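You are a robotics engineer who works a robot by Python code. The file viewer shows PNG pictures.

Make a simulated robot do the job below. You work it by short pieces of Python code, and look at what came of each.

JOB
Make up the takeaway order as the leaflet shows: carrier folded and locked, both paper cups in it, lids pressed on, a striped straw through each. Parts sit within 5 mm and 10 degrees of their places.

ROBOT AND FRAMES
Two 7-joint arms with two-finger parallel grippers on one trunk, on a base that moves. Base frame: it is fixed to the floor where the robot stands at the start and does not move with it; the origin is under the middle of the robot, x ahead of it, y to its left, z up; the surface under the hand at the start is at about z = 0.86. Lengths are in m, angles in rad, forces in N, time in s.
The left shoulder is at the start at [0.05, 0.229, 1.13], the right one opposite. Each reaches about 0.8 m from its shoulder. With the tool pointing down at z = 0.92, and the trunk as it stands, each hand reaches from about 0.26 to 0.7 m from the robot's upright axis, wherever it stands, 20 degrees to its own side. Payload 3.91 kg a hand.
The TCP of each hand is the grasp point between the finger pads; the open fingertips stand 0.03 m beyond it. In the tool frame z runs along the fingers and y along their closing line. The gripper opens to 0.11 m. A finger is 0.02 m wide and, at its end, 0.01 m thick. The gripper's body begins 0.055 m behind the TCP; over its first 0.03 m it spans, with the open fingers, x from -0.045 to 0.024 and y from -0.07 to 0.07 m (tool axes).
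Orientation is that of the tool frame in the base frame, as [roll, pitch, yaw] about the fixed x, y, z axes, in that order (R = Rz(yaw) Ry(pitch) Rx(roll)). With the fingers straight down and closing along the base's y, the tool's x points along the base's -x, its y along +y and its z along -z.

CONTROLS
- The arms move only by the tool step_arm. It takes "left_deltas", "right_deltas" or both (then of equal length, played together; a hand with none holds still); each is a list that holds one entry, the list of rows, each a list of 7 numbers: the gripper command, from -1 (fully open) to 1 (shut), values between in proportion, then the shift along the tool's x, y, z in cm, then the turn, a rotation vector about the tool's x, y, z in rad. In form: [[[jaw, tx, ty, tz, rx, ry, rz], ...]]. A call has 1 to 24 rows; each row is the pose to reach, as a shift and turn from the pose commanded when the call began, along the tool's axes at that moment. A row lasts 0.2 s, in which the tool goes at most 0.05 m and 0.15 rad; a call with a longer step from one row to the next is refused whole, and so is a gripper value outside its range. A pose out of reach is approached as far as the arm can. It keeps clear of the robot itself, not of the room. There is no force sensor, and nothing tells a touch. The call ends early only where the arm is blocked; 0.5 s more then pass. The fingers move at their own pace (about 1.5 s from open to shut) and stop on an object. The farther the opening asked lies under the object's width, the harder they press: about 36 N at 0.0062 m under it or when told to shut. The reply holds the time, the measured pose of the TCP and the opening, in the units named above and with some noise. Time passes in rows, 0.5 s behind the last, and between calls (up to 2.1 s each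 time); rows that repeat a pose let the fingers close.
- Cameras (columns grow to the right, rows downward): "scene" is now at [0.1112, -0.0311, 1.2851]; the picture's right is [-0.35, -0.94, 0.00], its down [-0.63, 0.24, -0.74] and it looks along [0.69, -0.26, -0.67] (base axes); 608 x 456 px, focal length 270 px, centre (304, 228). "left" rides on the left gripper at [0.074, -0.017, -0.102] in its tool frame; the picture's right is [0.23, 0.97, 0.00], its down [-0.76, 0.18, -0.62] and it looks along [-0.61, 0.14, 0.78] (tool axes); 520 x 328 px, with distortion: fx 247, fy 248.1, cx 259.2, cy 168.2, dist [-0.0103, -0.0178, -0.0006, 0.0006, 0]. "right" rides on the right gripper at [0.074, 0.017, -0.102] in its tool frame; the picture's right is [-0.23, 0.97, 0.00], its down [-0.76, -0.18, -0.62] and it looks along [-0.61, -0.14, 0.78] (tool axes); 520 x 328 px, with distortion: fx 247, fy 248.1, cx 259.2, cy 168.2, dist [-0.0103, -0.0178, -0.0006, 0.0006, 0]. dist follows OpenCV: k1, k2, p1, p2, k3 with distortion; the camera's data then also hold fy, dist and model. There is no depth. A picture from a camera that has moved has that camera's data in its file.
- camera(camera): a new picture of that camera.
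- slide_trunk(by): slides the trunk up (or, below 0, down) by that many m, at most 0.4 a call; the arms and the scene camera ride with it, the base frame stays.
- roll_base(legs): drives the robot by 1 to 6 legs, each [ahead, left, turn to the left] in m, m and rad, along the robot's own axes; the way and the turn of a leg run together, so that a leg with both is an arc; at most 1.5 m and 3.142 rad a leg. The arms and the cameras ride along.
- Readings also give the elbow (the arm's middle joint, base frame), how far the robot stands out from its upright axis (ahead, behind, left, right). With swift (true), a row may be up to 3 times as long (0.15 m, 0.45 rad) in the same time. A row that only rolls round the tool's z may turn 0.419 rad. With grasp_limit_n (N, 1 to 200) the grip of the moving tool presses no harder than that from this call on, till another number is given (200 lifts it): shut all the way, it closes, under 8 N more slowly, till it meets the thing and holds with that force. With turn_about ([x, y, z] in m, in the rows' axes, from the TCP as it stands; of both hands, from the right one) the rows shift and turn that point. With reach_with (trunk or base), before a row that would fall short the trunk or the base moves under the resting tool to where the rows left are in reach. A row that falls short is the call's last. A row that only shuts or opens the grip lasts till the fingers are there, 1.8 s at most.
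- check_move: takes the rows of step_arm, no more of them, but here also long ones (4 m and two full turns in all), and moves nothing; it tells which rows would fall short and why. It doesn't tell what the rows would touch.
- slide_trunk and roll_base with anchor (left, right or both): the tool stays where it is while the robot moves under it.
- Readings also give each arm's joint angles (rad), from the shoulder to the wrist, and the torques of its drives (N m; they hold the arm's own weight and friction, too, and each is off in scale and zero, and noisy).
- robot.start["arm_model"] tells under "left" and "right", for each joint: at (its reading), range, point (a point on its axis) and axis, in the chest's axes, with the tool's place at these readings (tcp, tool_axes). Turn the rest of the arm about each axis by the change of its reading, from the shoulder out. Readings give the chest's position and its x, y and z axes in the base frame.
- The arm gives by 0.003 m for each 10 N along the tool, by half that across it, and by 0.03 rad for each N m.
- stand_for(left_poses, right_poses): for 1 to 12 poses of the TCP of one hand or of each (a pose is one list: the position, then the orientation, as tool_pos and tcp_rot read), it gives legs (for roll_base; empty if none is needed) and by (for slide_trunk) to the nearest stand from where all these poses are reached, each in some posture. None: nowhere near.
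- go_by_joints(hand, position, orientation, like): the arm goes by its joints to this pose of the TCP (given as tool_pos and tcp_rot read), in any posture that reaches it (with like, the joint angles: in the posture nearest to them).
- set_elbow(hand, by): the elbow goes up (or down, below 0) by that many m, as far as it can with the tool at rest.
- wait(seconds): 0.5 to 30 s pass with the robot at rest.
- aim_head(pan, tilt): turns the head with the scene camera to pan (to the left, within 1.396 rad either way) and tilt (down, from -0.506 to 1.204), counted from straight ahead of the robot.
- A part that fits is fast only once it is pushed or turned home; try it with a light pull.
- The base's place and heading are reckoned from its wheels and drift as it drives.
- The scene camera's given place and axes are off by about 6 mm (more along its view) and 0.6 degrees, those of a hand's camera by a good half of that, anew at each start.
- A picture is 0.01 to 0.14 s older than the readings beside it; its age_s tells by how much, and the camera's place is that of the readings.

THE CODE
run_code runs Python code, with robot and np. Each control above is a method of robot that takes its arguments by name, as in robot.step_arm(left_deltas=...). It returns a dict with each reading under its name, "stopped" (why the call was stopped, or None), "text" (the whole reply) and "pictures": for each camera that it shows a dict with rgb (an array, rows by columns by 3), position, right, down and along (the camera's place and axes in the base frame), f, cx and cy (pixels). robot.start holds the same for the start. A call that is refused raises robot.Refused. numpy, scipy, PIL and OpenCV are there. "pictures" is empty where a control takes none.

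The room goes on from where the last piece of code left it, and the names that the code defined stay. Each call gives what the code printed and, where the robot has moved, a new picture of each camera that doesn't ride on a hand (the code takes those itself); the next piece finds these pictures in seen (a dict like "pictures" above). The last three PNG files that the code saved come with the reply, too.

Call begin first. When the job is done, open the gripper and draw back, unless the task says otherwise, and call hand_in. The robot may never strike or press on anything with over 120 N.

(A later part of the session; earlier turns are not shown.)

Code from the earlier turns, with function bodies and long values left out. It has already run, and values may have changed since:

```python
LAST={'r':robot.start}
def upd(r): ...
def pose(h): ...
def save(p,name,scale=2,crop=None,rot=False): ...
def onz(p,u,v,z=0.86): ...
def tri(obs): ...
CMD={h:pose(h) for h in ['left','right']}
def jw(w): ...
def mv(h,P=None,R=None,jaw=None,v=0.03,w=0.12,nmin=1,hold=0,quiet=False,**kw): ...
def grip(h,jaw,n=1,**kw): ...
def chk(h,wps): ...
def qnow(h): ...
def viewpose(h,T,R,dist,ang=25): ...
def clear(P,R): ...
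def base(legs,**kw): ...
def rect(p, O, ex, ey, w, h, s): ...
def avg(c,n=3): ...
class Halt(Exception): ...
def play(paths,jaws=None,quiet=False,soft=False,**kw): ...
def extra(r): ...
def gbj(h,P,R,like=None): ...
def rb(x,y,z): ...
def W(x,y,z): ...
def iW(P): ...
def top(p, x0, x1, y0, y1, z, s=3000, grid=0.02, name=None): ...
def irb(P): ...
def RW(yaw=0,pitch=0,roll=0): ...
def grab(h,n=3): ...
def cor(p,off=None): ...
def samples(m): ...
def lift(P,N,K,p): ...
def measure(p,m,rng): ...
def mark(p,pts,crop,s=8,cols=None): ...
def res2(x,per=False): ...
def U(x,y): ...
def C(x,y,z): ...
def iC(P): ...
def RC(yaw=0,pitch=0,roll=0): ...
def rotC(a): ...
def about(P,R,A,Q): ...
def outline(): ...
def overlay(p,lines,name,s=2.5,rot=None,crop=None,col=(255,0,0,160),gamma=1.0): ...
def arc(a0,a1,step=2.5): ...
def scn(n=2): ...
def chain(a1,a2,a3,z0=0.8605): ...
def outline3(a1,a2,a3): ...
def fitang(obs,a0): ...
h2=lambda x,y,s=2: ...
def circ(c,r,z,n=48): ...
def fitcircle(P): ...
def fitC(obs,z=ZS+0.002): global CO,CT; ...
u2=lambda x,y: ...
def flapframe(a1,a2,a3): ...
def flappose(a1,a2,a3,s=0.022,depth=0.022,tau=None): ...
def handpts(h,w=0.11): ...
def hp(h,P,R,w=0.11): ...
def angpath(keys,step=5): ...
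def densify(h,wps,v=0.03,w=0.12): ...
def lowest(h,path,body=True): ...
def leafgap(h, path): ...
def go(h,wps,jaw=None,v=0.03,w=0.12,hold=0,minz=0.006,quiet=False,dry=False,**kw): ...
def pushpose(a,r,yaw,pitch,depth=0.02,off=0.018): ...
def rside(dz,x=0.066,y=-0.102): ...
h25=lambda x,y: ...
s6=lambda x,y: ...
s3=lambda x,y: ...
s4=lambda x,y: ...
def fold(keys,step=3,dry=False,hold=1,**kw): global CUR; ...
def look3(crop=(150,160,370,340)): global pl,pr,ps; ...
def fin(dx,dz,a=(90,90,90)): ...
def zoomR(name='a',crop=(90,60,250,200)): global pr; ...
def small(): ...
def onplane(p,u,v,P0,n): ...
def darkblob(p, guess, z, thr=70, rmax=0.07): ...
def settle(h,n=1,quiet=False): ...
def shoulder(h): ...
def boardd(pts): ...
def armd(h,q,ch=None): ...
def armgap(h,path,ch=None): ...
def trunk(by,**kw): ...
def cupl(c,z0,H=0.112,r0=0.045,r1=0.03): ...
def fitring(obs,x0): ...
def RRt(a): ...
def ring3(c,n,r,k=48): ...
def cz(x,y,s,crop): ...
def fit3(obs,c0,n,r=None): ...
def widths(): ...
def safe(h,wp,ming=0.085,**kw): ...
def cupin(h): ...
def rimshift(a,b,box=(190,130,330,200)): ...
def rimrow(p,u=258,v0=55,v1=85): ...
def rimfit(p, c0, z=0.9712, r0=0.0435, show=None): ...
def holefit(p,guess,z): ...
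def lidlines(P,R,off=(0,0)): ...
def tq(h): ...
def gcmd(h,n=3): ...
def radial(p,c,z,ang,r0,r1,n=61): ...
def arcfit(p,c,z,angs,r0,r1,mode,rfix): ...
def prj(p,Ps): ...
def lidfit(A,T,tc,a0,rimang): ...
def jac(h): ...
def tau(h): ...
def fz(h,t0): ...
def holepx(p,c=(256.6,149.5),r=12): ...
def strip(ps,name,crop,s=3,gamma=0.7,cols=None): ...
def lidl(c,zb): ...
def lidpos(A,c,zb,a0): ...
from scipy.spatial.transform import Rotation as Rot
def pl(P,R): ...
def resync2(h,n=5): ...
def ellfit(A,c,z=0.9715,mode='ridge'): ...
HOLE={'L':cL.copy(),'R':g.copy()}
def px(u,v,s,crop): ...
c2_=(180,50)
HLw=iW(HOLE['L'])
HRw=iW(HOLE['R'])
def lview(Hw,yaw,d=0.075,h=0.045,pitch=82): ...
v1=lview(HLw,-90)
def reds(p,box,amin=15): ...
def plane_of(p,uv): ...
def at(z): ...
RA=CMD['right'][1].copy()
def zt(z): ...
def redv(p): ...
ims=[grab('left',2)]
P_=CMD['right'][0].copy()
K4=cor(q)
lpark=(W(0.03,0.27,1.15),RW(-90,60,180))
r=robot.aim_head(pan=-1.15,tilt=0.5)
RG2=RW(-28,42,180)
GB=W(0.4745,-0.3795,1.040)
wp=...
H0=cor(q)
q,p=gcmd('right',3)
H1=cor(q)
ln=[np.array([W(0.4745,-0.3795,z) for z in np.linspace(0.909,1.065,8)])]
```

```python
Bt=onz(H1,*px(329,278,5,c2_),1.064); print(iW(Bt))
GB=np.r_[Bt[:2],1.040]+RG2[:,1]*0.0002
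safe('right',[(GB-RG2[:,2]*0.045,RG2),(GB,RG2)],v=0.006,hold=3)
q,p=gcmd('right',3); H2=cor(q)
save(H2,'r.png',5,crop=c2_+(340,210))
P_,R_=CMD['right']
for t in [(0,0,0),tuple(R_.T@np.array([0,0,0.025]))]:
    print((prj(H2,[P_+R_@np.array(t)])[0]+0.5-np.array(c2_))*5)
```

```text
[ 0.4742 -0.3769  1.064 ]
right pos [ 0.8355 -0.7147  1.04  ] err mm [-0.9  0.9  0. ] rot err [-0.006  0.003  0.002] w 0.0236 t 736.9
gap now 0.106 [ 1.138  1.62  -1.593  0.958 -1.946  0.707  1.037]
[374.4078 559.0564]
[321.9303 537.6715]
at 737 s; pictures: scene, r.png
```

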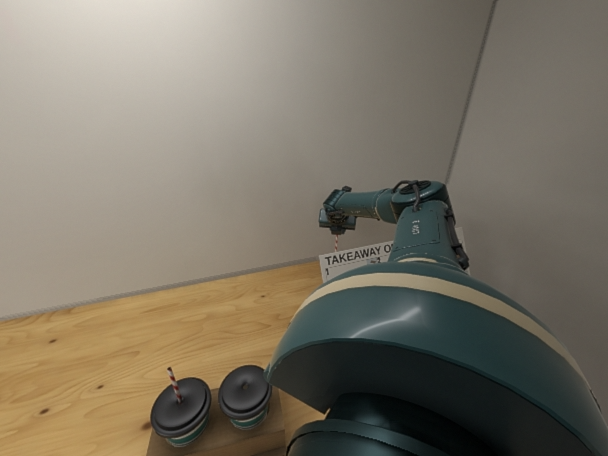

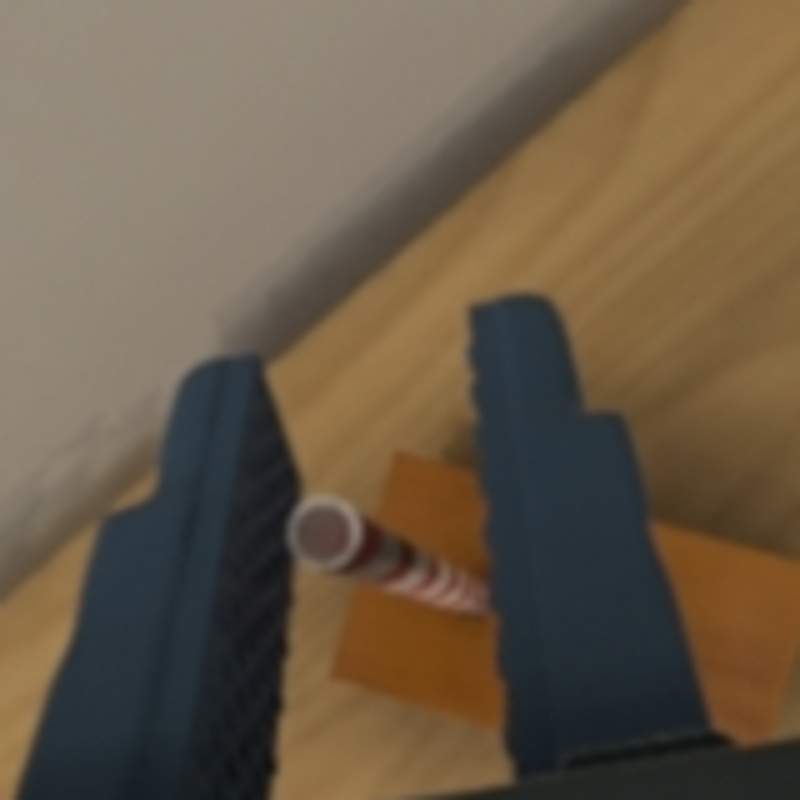

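```python
GB=GB-RG2[:,1]*0.0007
mv('right',GB,RG2,v=0.003,hold=1)
grip('right',jw(0.010),2,grasp_limit_n=6)
grip('right',jw(0.003),4,grasp_limit_n=6)
ims=[grab('right',2)]
t0=tau('right')
safe('right',[(GB+[0,0,0.02],RG2)],v=0.003,hold=1)
F,d=fz('right',t0); print(F)
ims.append(grab('right',2))
if abs(F[2])<3:
    safe('right',[(GB+[0,0,0.07],RG2)],v=0.005,hold=1)
    ims.append(grab('right',2))
strip(ims,'st.png',(190,90,350,210),3.4,gamma=0.8)
s=scn(3); save(s,'s.png',6,crop=(280,130,420,280))
```

```text
right pos [ 0.8366 -0.7153  1.039 ] err mm [-0.3 -0.3 -1. ] rot err [-0.006  0.003  0.002] w 0.0236 t 737.4
right pos [ 0.8367 -0.7151  1.039 ] err mm [-0.2 -0.1 -1. ] rot err [-0.006  0.003  0.002] w 0.0118 t 739.3
right pos [ 0.8367 -0.7151  1.039 ] err mm [-0.2 -0.1 -1. ] rot err [-0.006  0.003  0.002] w 0.0052 t 740.5
right pos [ 0.8357 -0.7149  1.0589] err mm [-1.2  0.1 -1.1] rot err [-0.005  0.003  0.003] w 0.0052 t 742.3
gap now 0.119 [ 1.164  1.642 -1.543  0.983 -1.965  0.764  1.004]
[-1.5  1.4  1.7]
right pos [ 0.8356 -0.7147  1.1093] err mm [-1.3  0.3 -0.7] rot err [-0.005  0.003  0.003] w 0.0052 t 744.6
gap now 0.152 [ 1.218  1.688 -1.412  1.026 -2.007  0.906  0.918]
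at 745 s; pictures: scene, st.png, s.png
```

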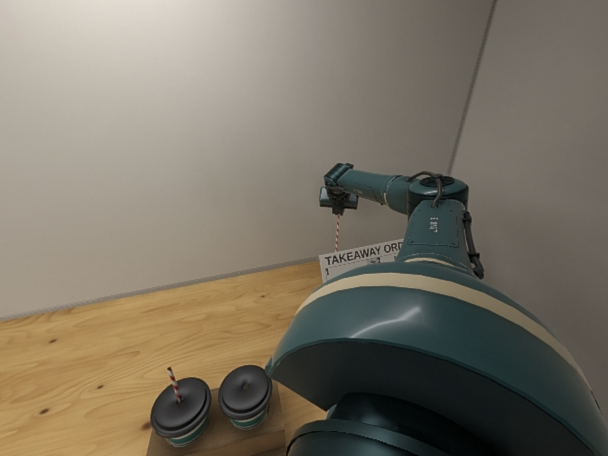

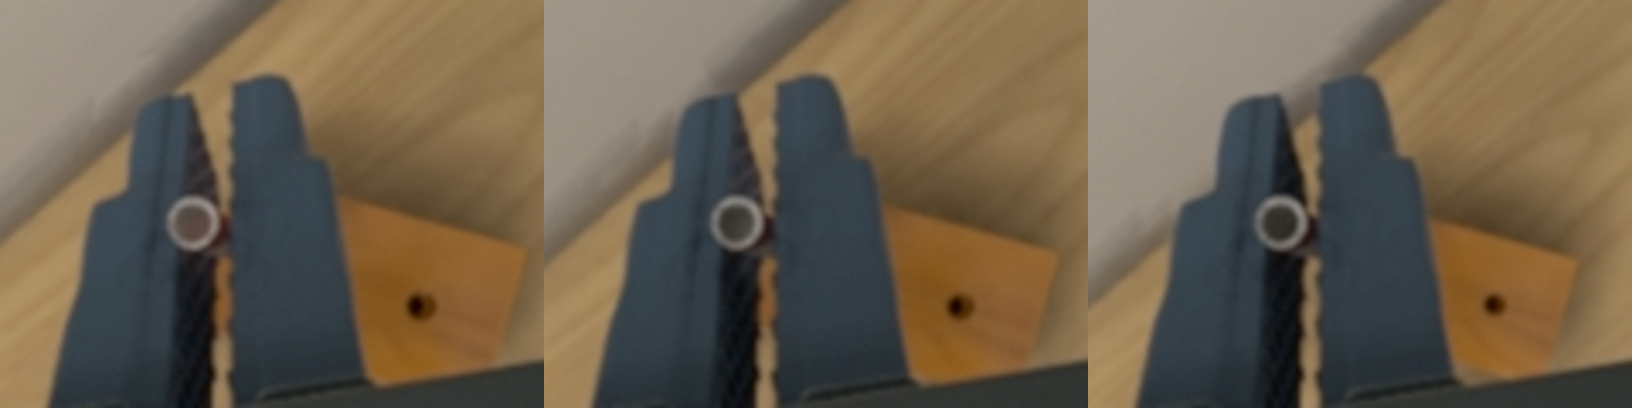

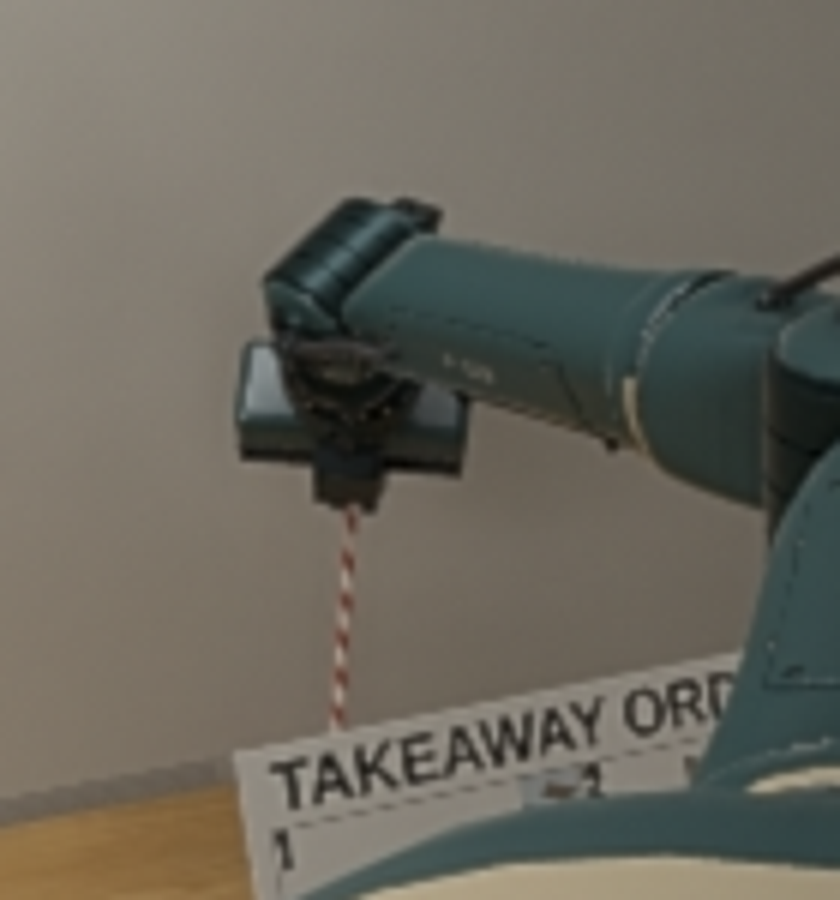

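```python
wp=[(GB+[0,0,0.11],RG2),(W(0.42,-0.35,1.25),RG2),(W(0.39,-0.15,1.26),RW(-5,42,180)),(W(0.30,0.0,1.24),RW(20,42,180))]
safe('right',wp,v=0.022,hold=1)
base([[0,0,-0.64]],anchor='right')
print(LAST['r']['robot x, y, heading'],LAST['r']['stopped'],shoulder('right'),shoulder('left'))
print(iW(CMD['left'][0]),iW(CMD['right'][0]),iW(LAST['r']['right_elbow']),qnow('right'))
r=robot.aim_head(pan=0.0,tilt=0.7); upd(r)
RI2=RW(70,42,180)
wr=[(W(0.17,-0.02,1.23),RW(45,42,180)),(W(HRw[0],HRw[1],1.195),RI2)]
print(chk('right',wr+[(W(HRw[0],HRw[1],1.04),RI2)]))
u1=lview(HRw,-65,d=0.165,h=0.055); u2=lview(HRw,3,d=0.085); um=lview(HRw,-30,d=0.165,h=0.055); u2b=lview(HRw,3,d=0.13)
print(iW(u1[0]),iW(um[0]),iW(u2b[0]),iW(u2[0]))
wl=[(W(-0.03,0.2,1.10),RW(-70,75,180)),u1]
print(chk('left',wl+[um,u2b,u2]))
```

```text
right pos [ 0.7374 -0.3122  1.2372] err mm [-0.1  0.  -2.8] rot err [-0.005  0.001  0.001] w 0.0052 t 751.1
gap now 0.209 [ 1.299  1.515 -0.953  1.983 -2.042  1.464  0.925]
None [0.077, -0.2171, 0.034] [0.0768, -0.2148, 1.2799] [0.684, 0.295, 0.555, 0.41]
[0.077, -0.2171, 0.034] None [-0.2671 -0.2424  1.2799] [-0.3697  0.204   1.2799]
[0.0274 0.2705 1.1504] [0.3    0.0027 1.2375] [ 0.0429 -0.2831  1.2652] [ 1.489  0.414 -1.108  1.36  -2.234  1.419  0.703]
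every row is in reach
[-0.0115  0.1255  1.04  ] [-0.0847  0.0584  1.04  ] [-0.0716 -0.0309  1.03  ] [-0.0267 -0.0285  1.03  ]
left hand would fall short: row 4, 5 (row 4: the arm would meet the robot's body; short by 0.083 m and 0.524 rad; another posture of the arm reaches the last pose; with reach_with the robot looks for a place from which the rows are in reach)
at 759 s; pictures: scene
```

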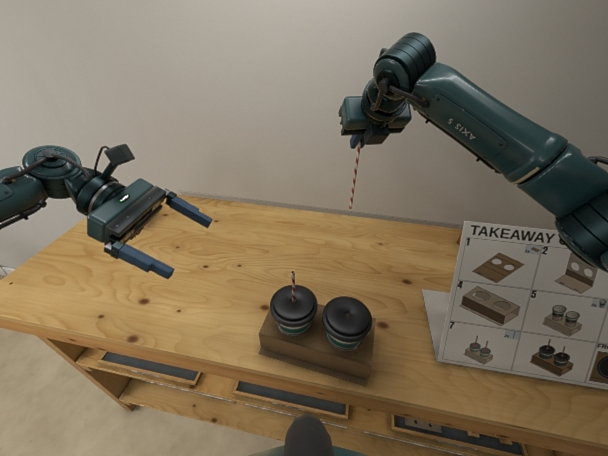

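```python
u1=lview(HRw,-105,d=0.175,h=0.055); ua=lview(HRw,-78,d=0.18,h=0.055); ub=lview(HRw,-50,d=0.17,h=0.055); u2=lview(HRw,-22,d=0.10)
wl=[(W(0.08,0.22,1.09),RW(-100,75,180)),u1]
c=chk('left',wl+[ua,ub,u2]); print(c)
# clearance of the left hand from straw 1 along the way
from scipy.spatial.transform import Slerp
def handpts(P,R):
    pts=[]
    for y in [-0.075,-0.055,0.055,0.075]:
        for z in np.linspace(-0.055,0.03,6):
            for x in [-0.01,0.01]: pts.append((x,y,z))
    for y in np.linspace(-0.08,0.08,9):
        for x in [-0.045,0.024]: pts.append((x,y,-0.055))
    pts.append((0.074,0,-0.08))
    return P+np.array(pts)@R.T
def clr(ws,Sxy,ztop=1.085):
    m=1
    for (Pa,Ra),(Pb,Rb) in zip(ws[:-1],ws[1:]):
        sl=Slerp([0,1],Rot.from_matrix([Ra,Rb]))
        for s in np.linspace(0,1,11):
            Q=handpts(Pa+(Pb-Pa)*s,sl(s).as_matrix())
            d=np.hypot(np.hypot(*(Q[:,:2]-Sxy[:2]).T),np.maximum(Q[:,2]-ztop,0)); m=min(m,d.min())
    return m
m=clr([CMD['left']]+wl+[ua,ub,u2],HOLE['L']); print('clear',m)
if 'every' in str(c) and m>0.025:
    go('left',wl,v=0.02,hold=1)
    safe('right',wr,v=0.02,hold=2)
    resync2('right',3); resync2('left',3)
    q,p=gcmd('left',3); M0=cor(q)
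    go('left',[ua,ub,u2],v=0.02,hold=3)
    q,p=gcmd('left',3); M1=cor(q)
    cK=(190,0,320,170)
    strip([M0,M1],'st.png',cK,6,gamma=0.6)
```

```text
every row is in reach
clear 0.03996878308644743
Traceback (most recent call last):
  File "code43", line 22, in go
    path=densify(h,wps,v,w); lz=lowest(h,path); lg=leafgap(h,path)
                                ~~~~~~^^^^^^^^
  File "code43", line 11, in lowest
    pts=hp(h,P,R,0.11*(1-JAW[h])/2)[8 if body else 0:]; on=np.array([iW(x)[0]>-0.05 for x in pts])
        ~~^^^^^^^^^^^^^^^^^^^^^^^^^
  File "code41", line 27, in hp
    def hp(h,P,R,w=0.11): return P+handpts(h,w)@R.T
                                   ~~~~~~~^^^^^
  File "code153", line 14, in handpts
    return P+np.array(pts)@R.T
                           ^^^
AttributeError: 'float' object has no attribute 'T'
at 759 s; pictures: scene
```

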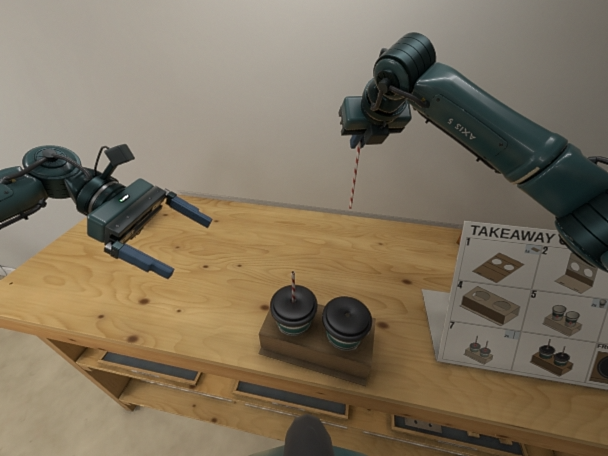

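```python
hand_world=handpts
def handpts(h,w=0.11):
    pts=[(x,s*(w/2+t),0.03) for x in (-0.01,0.01) for s in (-1,1) for t in (0,0.01)]
    pts+=[(x,y,z) for x in (-0.045,0.024) for y in (-0.072,0.072) for z in (-0.055,-0.085)]
    pts+=[(x,y,-0.19) for x in (-0.045,0.045) for y in (-0.045,0.045)]
    cy=-0.017 if h=='left' else 0.017
    pts+=[(0.074+a,cy+b,-0.102+c_) for a in (-0.02,0.03) for b in (-0.022,0.022) for c_ in (-0.03,0.015)]
    return np.array(pts)
def clr(ws,Sxy,ztop=1.085):
    m=1
    for (Pa,Ra),(Pb,Rb) in zip(ws[:-1],ws[1:]):
        sl=Slerp([0,1],Rot.from_matrix([Ra,Rb]))
        for s_ in np.linspace(0,1,11):
            Q=hand_world(Pa+(Pb-Pa)*s_,sl(s_).as_matrix())
            d=np.hypot(np.hypot(*(Q[:,:2]-Sxy[:2]).T),np.maximum(Q[:,2]-ztop,0)); m=min(m,d.min())
    return m
go('left',wl,v=0.02,hold=1)
safe('right',wr,v=0.02,hold=2)
resync2('right',3); resync2('left',3)
q,p=gcmd('left',3); M0=cor(q)
go('left',[ua,ub,u2],v=0.02,hold=3)
q,p=gcmd('left',3); M1=cor(q)
cK=(190,0,320,170)
strip([M0,M1],'st.png',cK,6,gamma=0.6)
```

```text
left pos [ 0.5724 -0.1323  1.0408] err mm [0.2 0.1 0.8] rot err [0.002 0.001 0.003] w 0.1101 t 761.1
right pos [ 0.4961 -0.29    1.1944] err mm [ 0.6 -0.3 -0.6] rot err [ 0.     0.002 -0.003] w 0.0052 t 764.3
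gap now 0.264 [ 1.204  0.864 -0.941  2.234 -1.759  1.285  0.293]
resync right [-0.3  0.2 -0.3] [-0.0004  0.0001  0.0012] sd [1.1 0.6 0.9]
resync left [ 0.2 -0.5 -0.2] [-0.0017  0.0007 -0.0012] sd [0.3 0.9 1.3]
left pos [ 0.4114 -0.2349  1.0299] err mm [-0.3  0.4 -0.1] rot err [ 0.001 -0.005  0.001] w 0.1101 t 771.7
at 772 s; pictures: scene, st.png
```

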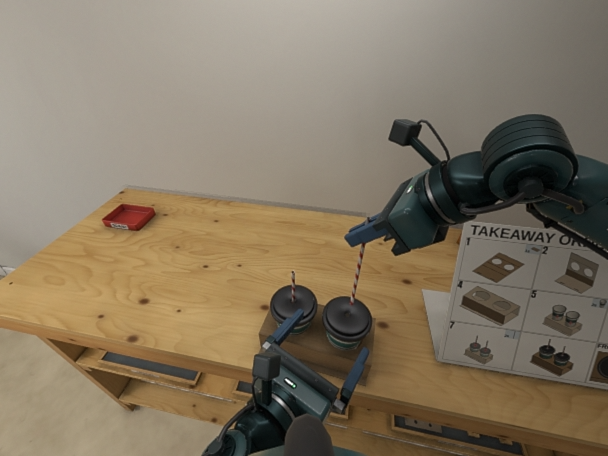

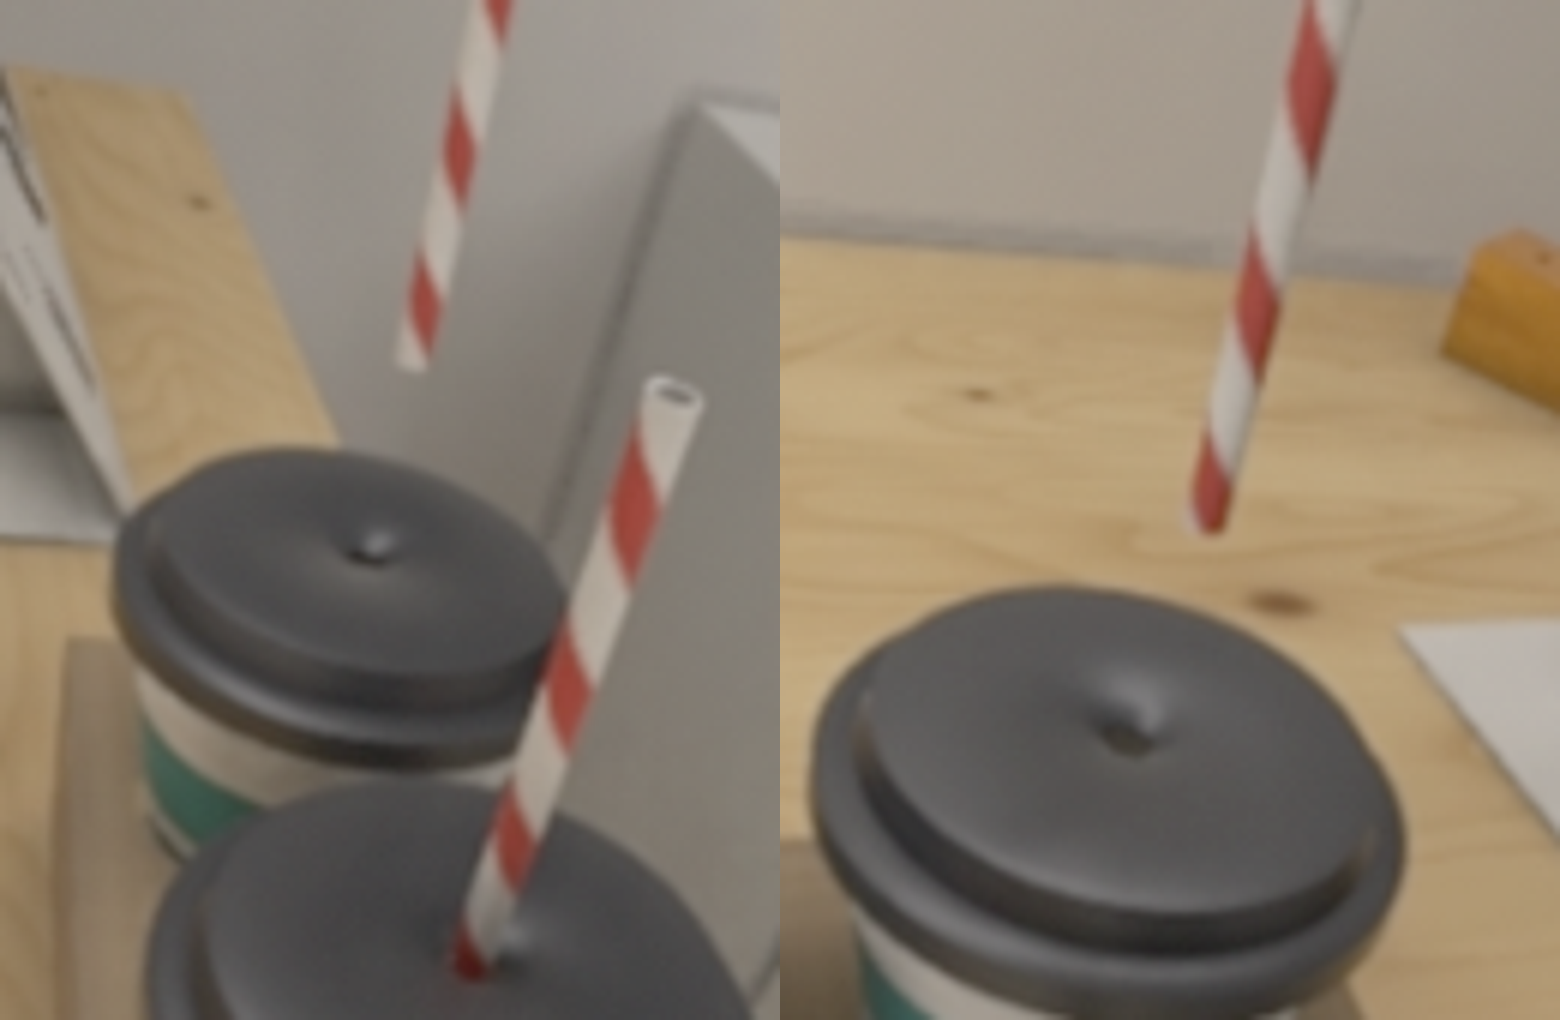

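```python
print(reds(M0,(245,0,285,65),10),reds(M1,(250,0,300,100),10))
uv0=[px(*a,6,cK) for a in [(412,364),(459,152),(425,305),(493,5)]]
uv1=[px(*a,6,cK) for a in [(425,527),(531,92),(478,309),(552,5)]]
n0,d0,r0=plane_of(M0,uv0); n1,d1,r1=plane_of(M1,uv1); print(r0,r1)
dirv=np.cross(n0,n1); dirv/=dirv[2]
Hh,rr=tri([(M0,*px(367,556,6,cK)),(M1,*px(348,736,6,cK))]); print('hole',iW(Hh),rr)
Tp,rr=tri([(M0,*uv0[0]),(M1,*uv1[0])]); print('tip',iW(Tp),rr)
print('dir',dirv,'meet',(at(Hh[2])-Hh)*1000,'tip-hole',(Tp-Hh)*1000,'line at TCP - TCP',(at(1.195)-CMD['right'][0])*1000,'tip-TCP',(Tp-CMD['right'][0])*1000)
```

```text
[[272.6712   1.6018  13.6643]
 [266.0071  24.9477  48.5183]
 [260.2844  50.5934  41.2315]] [[277.9498  14.1657 124.8729]
 [268.5748  50.0756  66.4101]
 [261.2619  81.4701  33.5978]]
[ 0.03 -0.07 -0.01  0.04] [ 0.01 -0.02 -0.01  0.02]
hole [ 0.0589 -0.0223  0.9848] [array([-0. , -0.1]), array([-0.1,  0.1])]
tip [ 0.0576 -0.0256  1.0212] [array([-0. , -0.2]), array([-0.1,  0.2])]
dir [0.0103 0.007  1.    ] meet [-2.3442 -3.2299  0.    ] tip-hole [-1.921  -2.9452 36.4201] line at TCP - TCP [ 1.1592 -0.3922  0.2667] tip-TCP [  -0.5864   -1.5885 -173.5141]
at 772 s; pictures: none, as the robot has not moved
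```

```python
PB=CMD['right'][0].copy(); RB=CMD['right'][1].copy()
PB=PB+np.array([0.0020,0.0030,0]); PB[2]=1.163
mv('right',np.r_[PB[:2],1.18],RB,v=0.005,hold=0)
mv('right',PB,RB,v=0.004,hold=3)
q,p=gcmd('left',3); M2=cor(q)
go('left',[ub,ua,u1],v=0.02,hold=3)
q,p=gcmd('left',3); M3=cor(q)
a=strip([M3],'a.png',(225,55,280,110),13,gamma=0.55)
b=strip([M2],'b.png',(222,85,277,140),13,gamma=0.55)
```

```text
right pos [ 0.4976 -0.2871  1.1801] err mm [ 0.4 -0.6  0.1] rot err [0.    0.002 0.007] w 0.0052 t 772.7
right pos [ 0.4981 -0.2865  1.1631] err mm [0.9 0.  0.1] rot err [0.    0.002 0.007] w 0.0052 t 774.4
left pos [ 0.573  -0.1322  1.0412] err mm [0.8 0.2 1.2] rot err [ 0.004 -0.008  0.006] w 0.1101 t 778.2
at 778 s; pictures: scene, a.png, b.png
```

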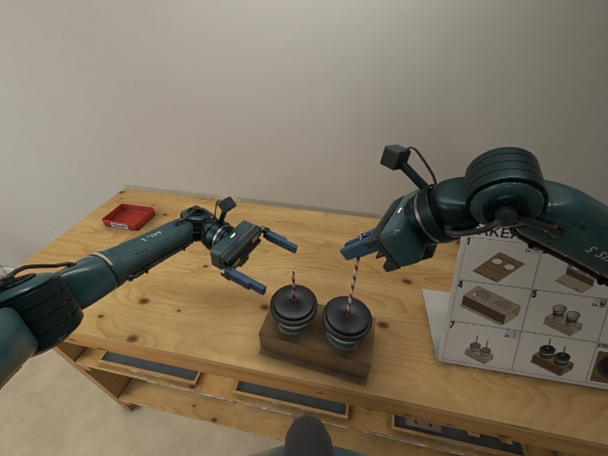

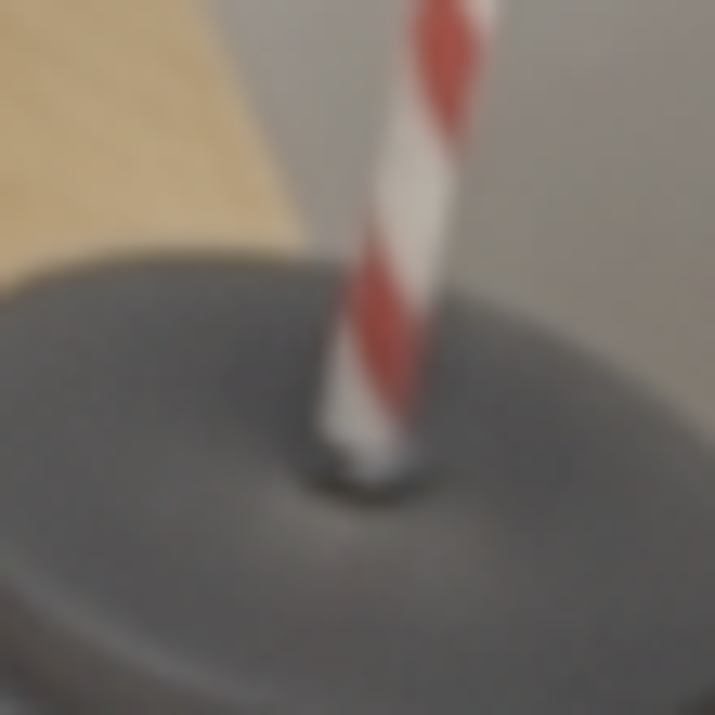

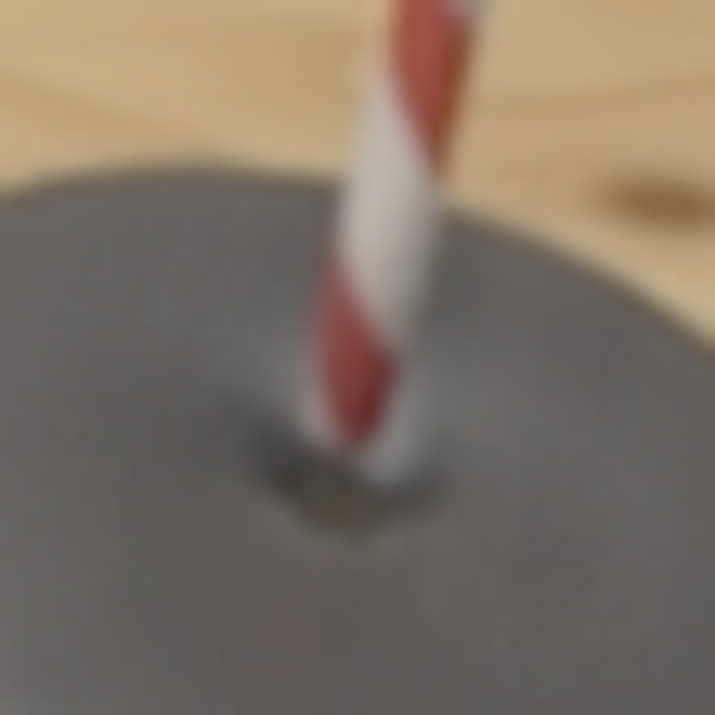

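```python
PB=PB+(W(-0.0005,-0.0004,0)-W(0,0,0))
mv('right',np.r_[PB[:2],1.161],RB,v=0.002,hold=1,quiet=True)
t0=tau('right'); ims=[]; imr=[]
for z in [1.158,1.155,1.151,1.142]:
    mv('right',np.r_[PB[:2],z],RB,v=0.002,hold=1,quiet=True)
    F,d=fz('right',t0); print(z,'actual %.4f'%pose('right')[0][2],F)
    ims.append(grab('left',2)); imr.append(grab('right',1))
    if F[2]<-2.5: break
strip(ims,'st.png',(228,45,278,110),7.5,gamma=0.55)
strip(imr,'r.png',(220,130,280,190),6,gamma=0.8)
```

```text
1.158 actual 1.1593 [-2.3 -2.7 -0.5]
1.155 actual 1.1536 [-2.6 -2.6 -0.6]
1.151 actual 1.1511 [-2.5 -3.4 -0.4]
1.142 actual 1.1412 [-2.5 -2.4 -0.6]
at 782 s; pictures: scene, st.png, r.png
```

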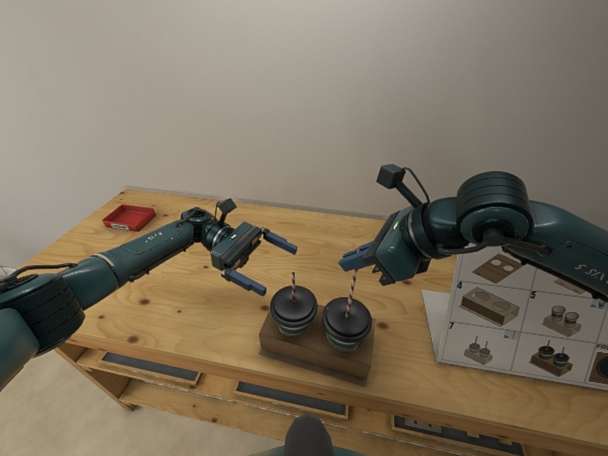

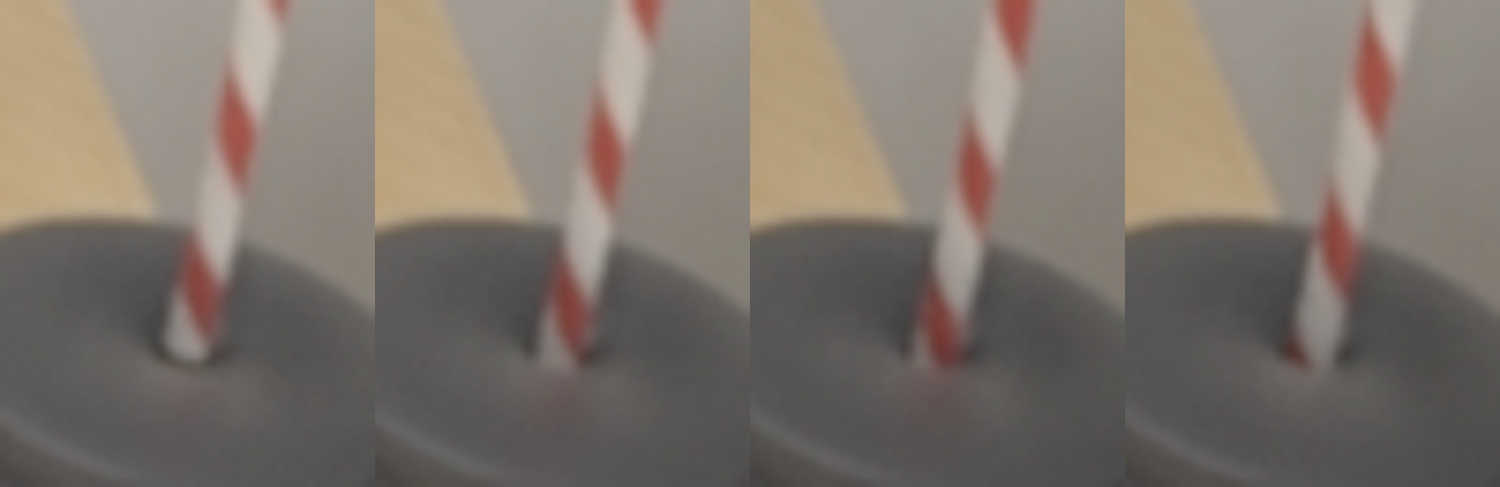

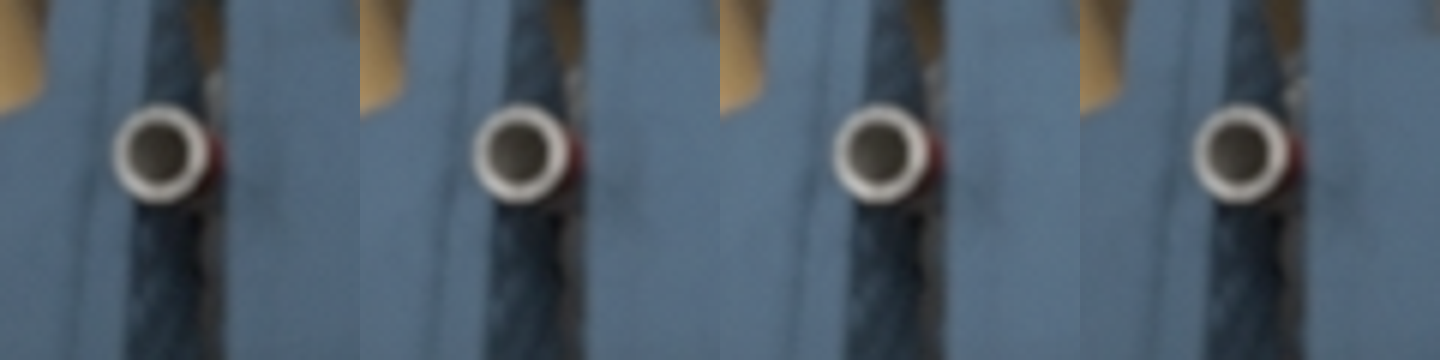

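```python
ims=[]; imr=[]
def zt(z):
    f=(1.158-z)
    return np.array([PB[0]-0.007*f,PB[1]-0.006*f,z])
for z in [1.115,1.085,1.056]:
    safe('right',[(zt(z),RB)],v=0.005,hold=1,quiet=True)
    F,d=fz('right',t0); print(z,'actual',pose('right')[0],F)
    ims.append(grab('left',2)); imr.append(grab('right',1))
mv('right',zt(1.053),RB,v=0.002,hold=1,quiet=True)
t0=tau('right')
for z in [1.050,1.048,1.046,1.044,1.042,1.040]:
    mv('right',zt(z),RB,v=0.002,hold=1,quiet=True)
    F,d=fz('right',t0); ims.append(grab('left',2)); imr.append(grab('right',1))
    print(z,'actual %.4f'%pose('right')[0][2],F)
    if F[2]<-3: break
strip([ims[0],ims[1],ims[2],ims[-2],ims[-1]],'st.png',(205,0,315,170),3,gamma=0.6)
strip([imr[0],imr[2],imr[-2],imr[-1]],'r.png',(220,130,280,190),6,gamma=0.8)
```

```text
1.115 actual [ 0.4962 -0.2874  1.1154] [-5.  -4.8  0.5]
1.085 actual [ 0.496  -0.2868  1.0837] [-6.6 -6.3  1.7]
1.056 actual [ 0.4966 -0.287   1.0555] [-7.5 -4.9  3.1]
1.05 actual 1.0509 [0.4 0.6 0.2]
1.048 actual 1.0469 [0.1 0.6 0.3]
1.046 actual 1.0459 [ 0.4 -0.1  0.1]
1.044 actual 1.0456 [-1.5 -2.1 -2.5]
1.042 actual 1.0458 [-1.4 -2.3 -6.8]
at 791 s; pictures: scene, st.png, r.png
```

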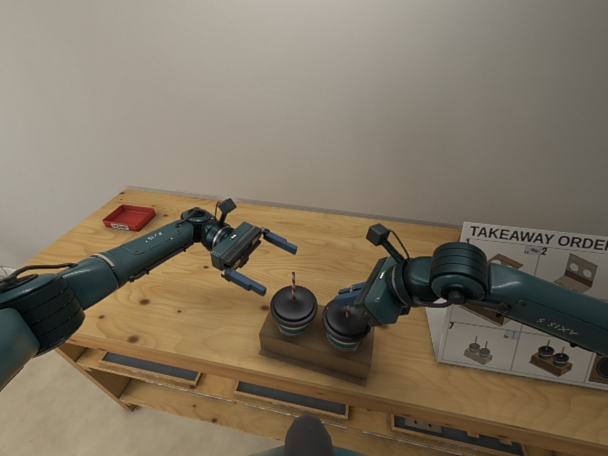

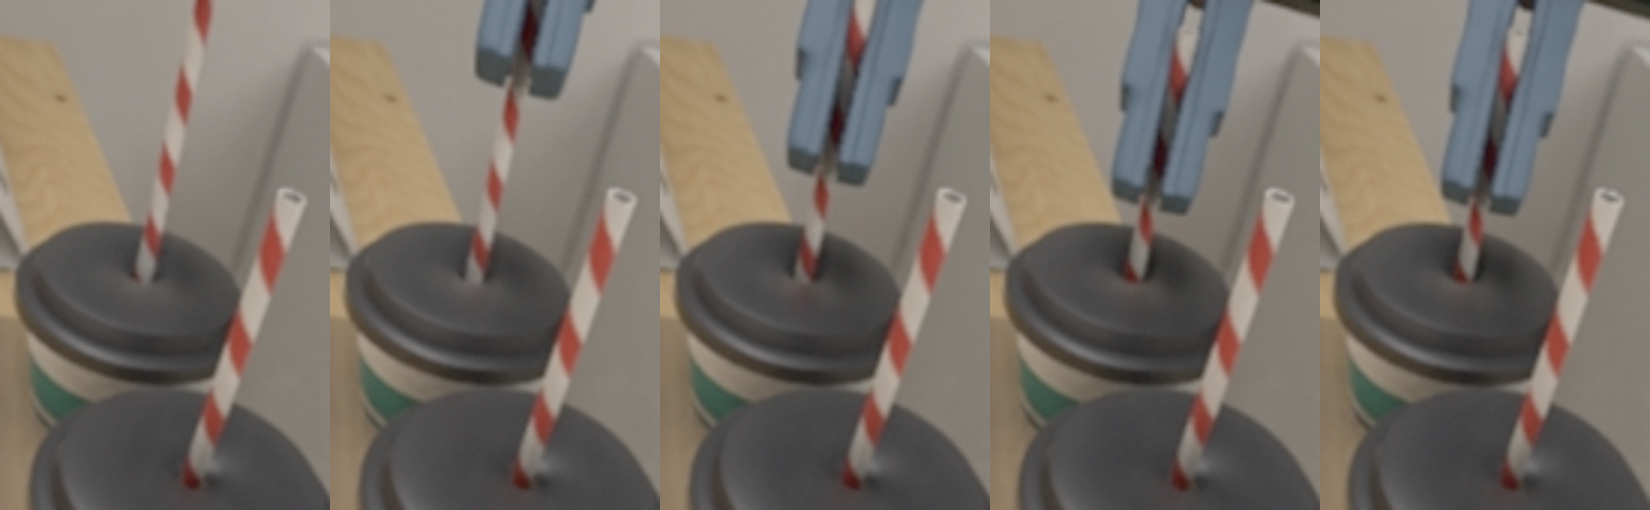

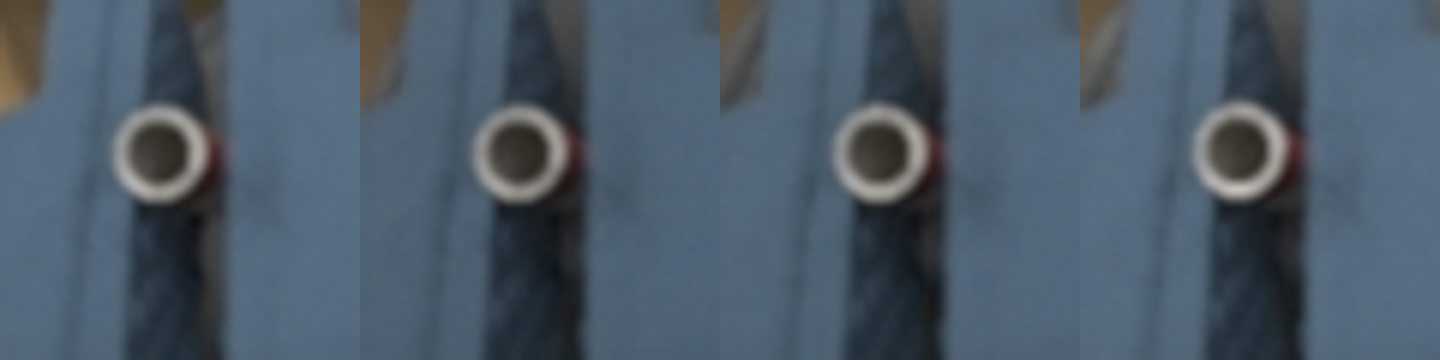

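```python
mv('right',zt(1.0452),RB,v=0.002,hold=1)
grip('right',jw(0.011),2)
grip('right',jw(0.024),2)
ims=[grab('left',2)]
P_=CMD['right'][0].copy()
safe('right',[(P_-RB[:,2]*0.06,RB)],v=0.008,hold=1)
ims.append(grab('left',2))
safe('right',[(P_-RB[:,2]*0.08+[0,0,0.08],RB)],v=0.02,hold=1)
grip('right',-1,2,grasp_limit_n=200)
q,p=gcmd('left',3); N0=cor(q); ims.append(N0)
strip(ims,'st.png',(195,0,335,200),3.7,gamma=0.7)
q,p=gcmd('right',3); N0r=cor(q); save(N0r,'r.png',2.5)
```

```text
right pos [ 0.4947 -0.2871  1.046 ] err mm [-1.2  0.4  0.8] rot err [0.001 0.    0.006] w 0.0052 t 792.1
right pos [ 0.4952 -0.2879  1.0442] err mm [-0.7 -0.4 -1. ] rot err [0.001 0.    0.006] w 0.0104 t 792.9
right pos [ 0.4952 -0.2879  1.0442] err mm [-0.7 -0.4 -1. ] rot err [0.001 0.    0.006] w 0.0236 t 793.7
right pos [ 0.4748 -0.3218  1.0892] err mm [-0.4  0.1 -0.6] rot err [0.001 0.    0.006] w 0.0236 t 795.7
gap now 0.248 [ 0.899  1.065 -1.03   2.323 -1.958  1.007  0.175]
right pos [ 0.4681 -0.3357  1.1835] err mm [-0.3 -2.3 -1.2] rot err [0.001 0.    0.006] w 0.0236 t 797.3
gap now 0.302 [ 1.127  1.096 -0.901  2.353 -1.663  1.18   0.199]
right pos [ 0.4681 -0.3357  1.1835] err mm [-0.3 -2.3 -1.2] rot err [0.001 0.    0.006] w 0.1096 t 798.9
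at 799 s; pictures: scene, st.png, r.png
```

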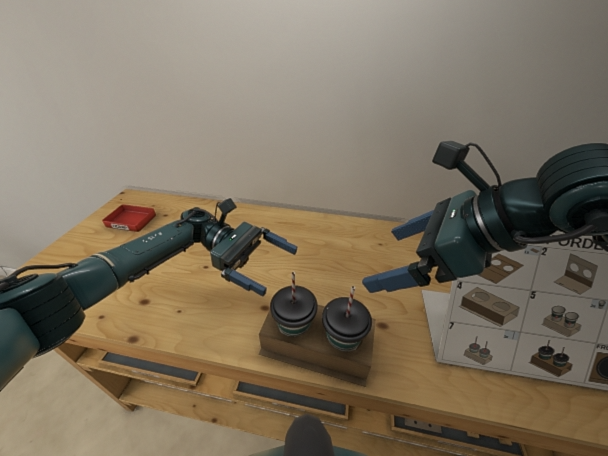

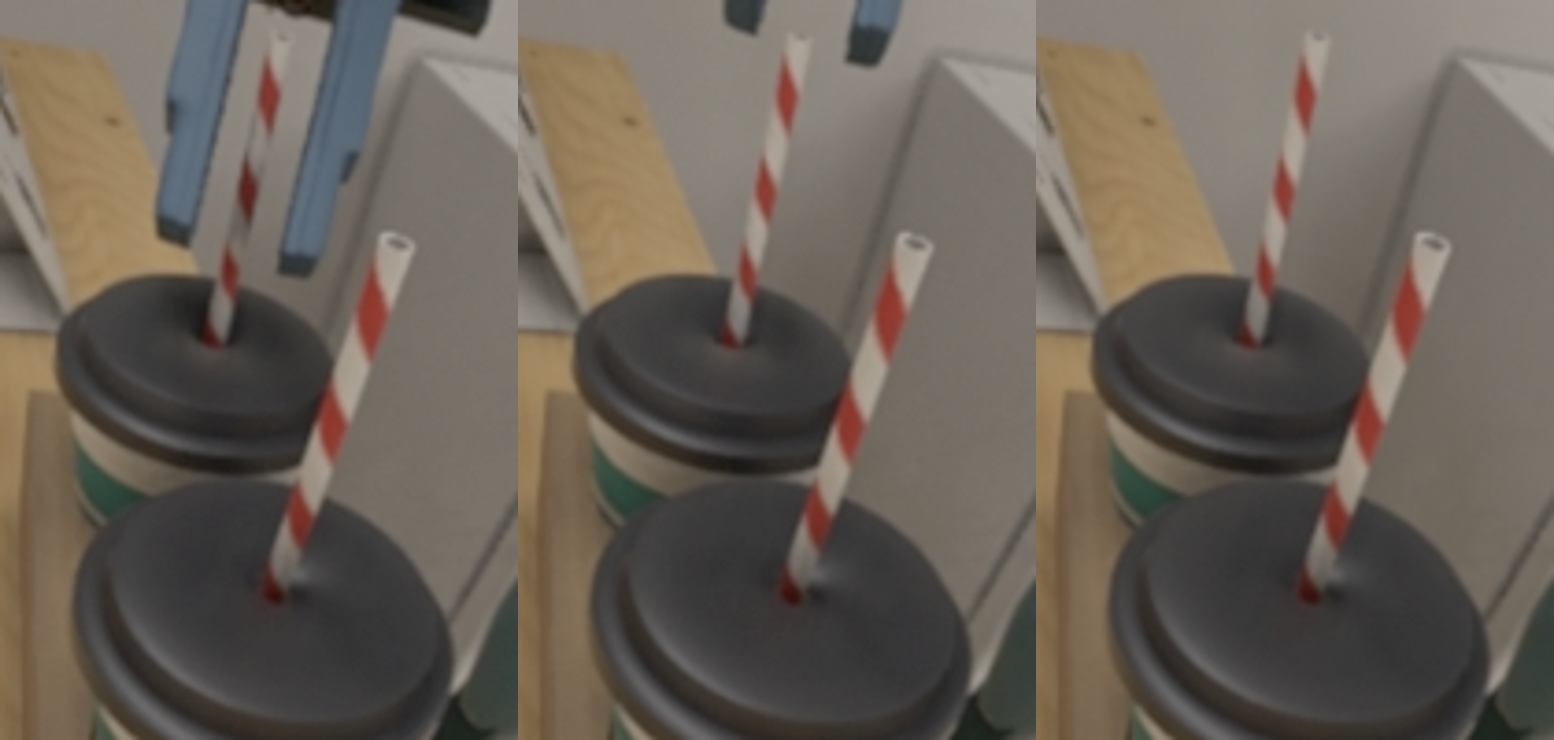

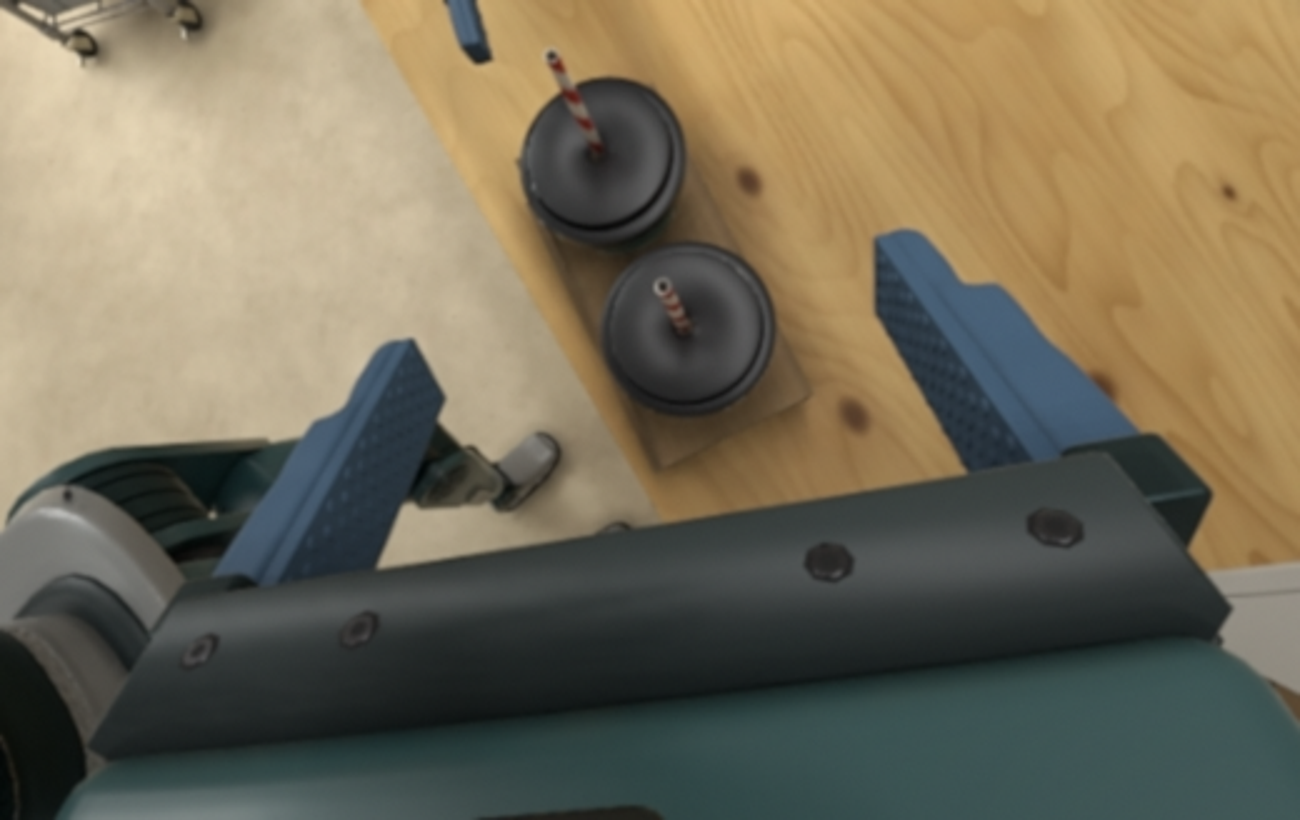

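```python
import os
print([f for f in os.listdir('.') if f.endswith('.png')])
f1=(W(-0.085,0.125,1.04),RW(-33,88,180)); f2=(W(-0.085,0.10,0.94),RW(-30,88,180))
ws=[ua,(W(-0.06,0.15,1.04),RW(-50,85,180)),f1]
c=chk('left',ws+[f2]); print(c, clr([CMD['left']]+ws+[f2],HOLE['L']))
if 'every' in str(c):
    go('left',ws,v=0.02,hold=3)
    q,p=gcmd('left',3); N1=cor(q)
    go('left',[f2],v=0.02,hold=3)
    q,p=gcmd('left',3); N2=cor(q)
    strip([N1],'a.png',(100,0,440,240),4,gamma=0.7)
    strip([N2],'b.png',(100,0,440,240),4,gamma=0.6)
```

```text
['r.png', 'l10.png', 'l2.png', 'a.png', 'c.png', 's.png', 'scene.png', 'tmp.png', 'l20.png', 'l01.png', 'l.png', 'l.png.png', 'left.png', 'r0.png', 'st.png', 'b.png', 'right.png']
every row is in reach 0.04913768515987652
left pos [ 0.383  -0.1165  1.0404] err mm [-0.4 -0.4  0.4] rot err [ 0.006 -0.008  0.006] w 0.1101 t 802.2
left pos [ 0.3778 -0.1408  0.9399] err mm [-0.8 -0.2 -0.1] rot err [ 0.002 -0.005  0.002] w 0.1101 t 804.1
at 804 s; pictures: scene, a.png, b.png
```

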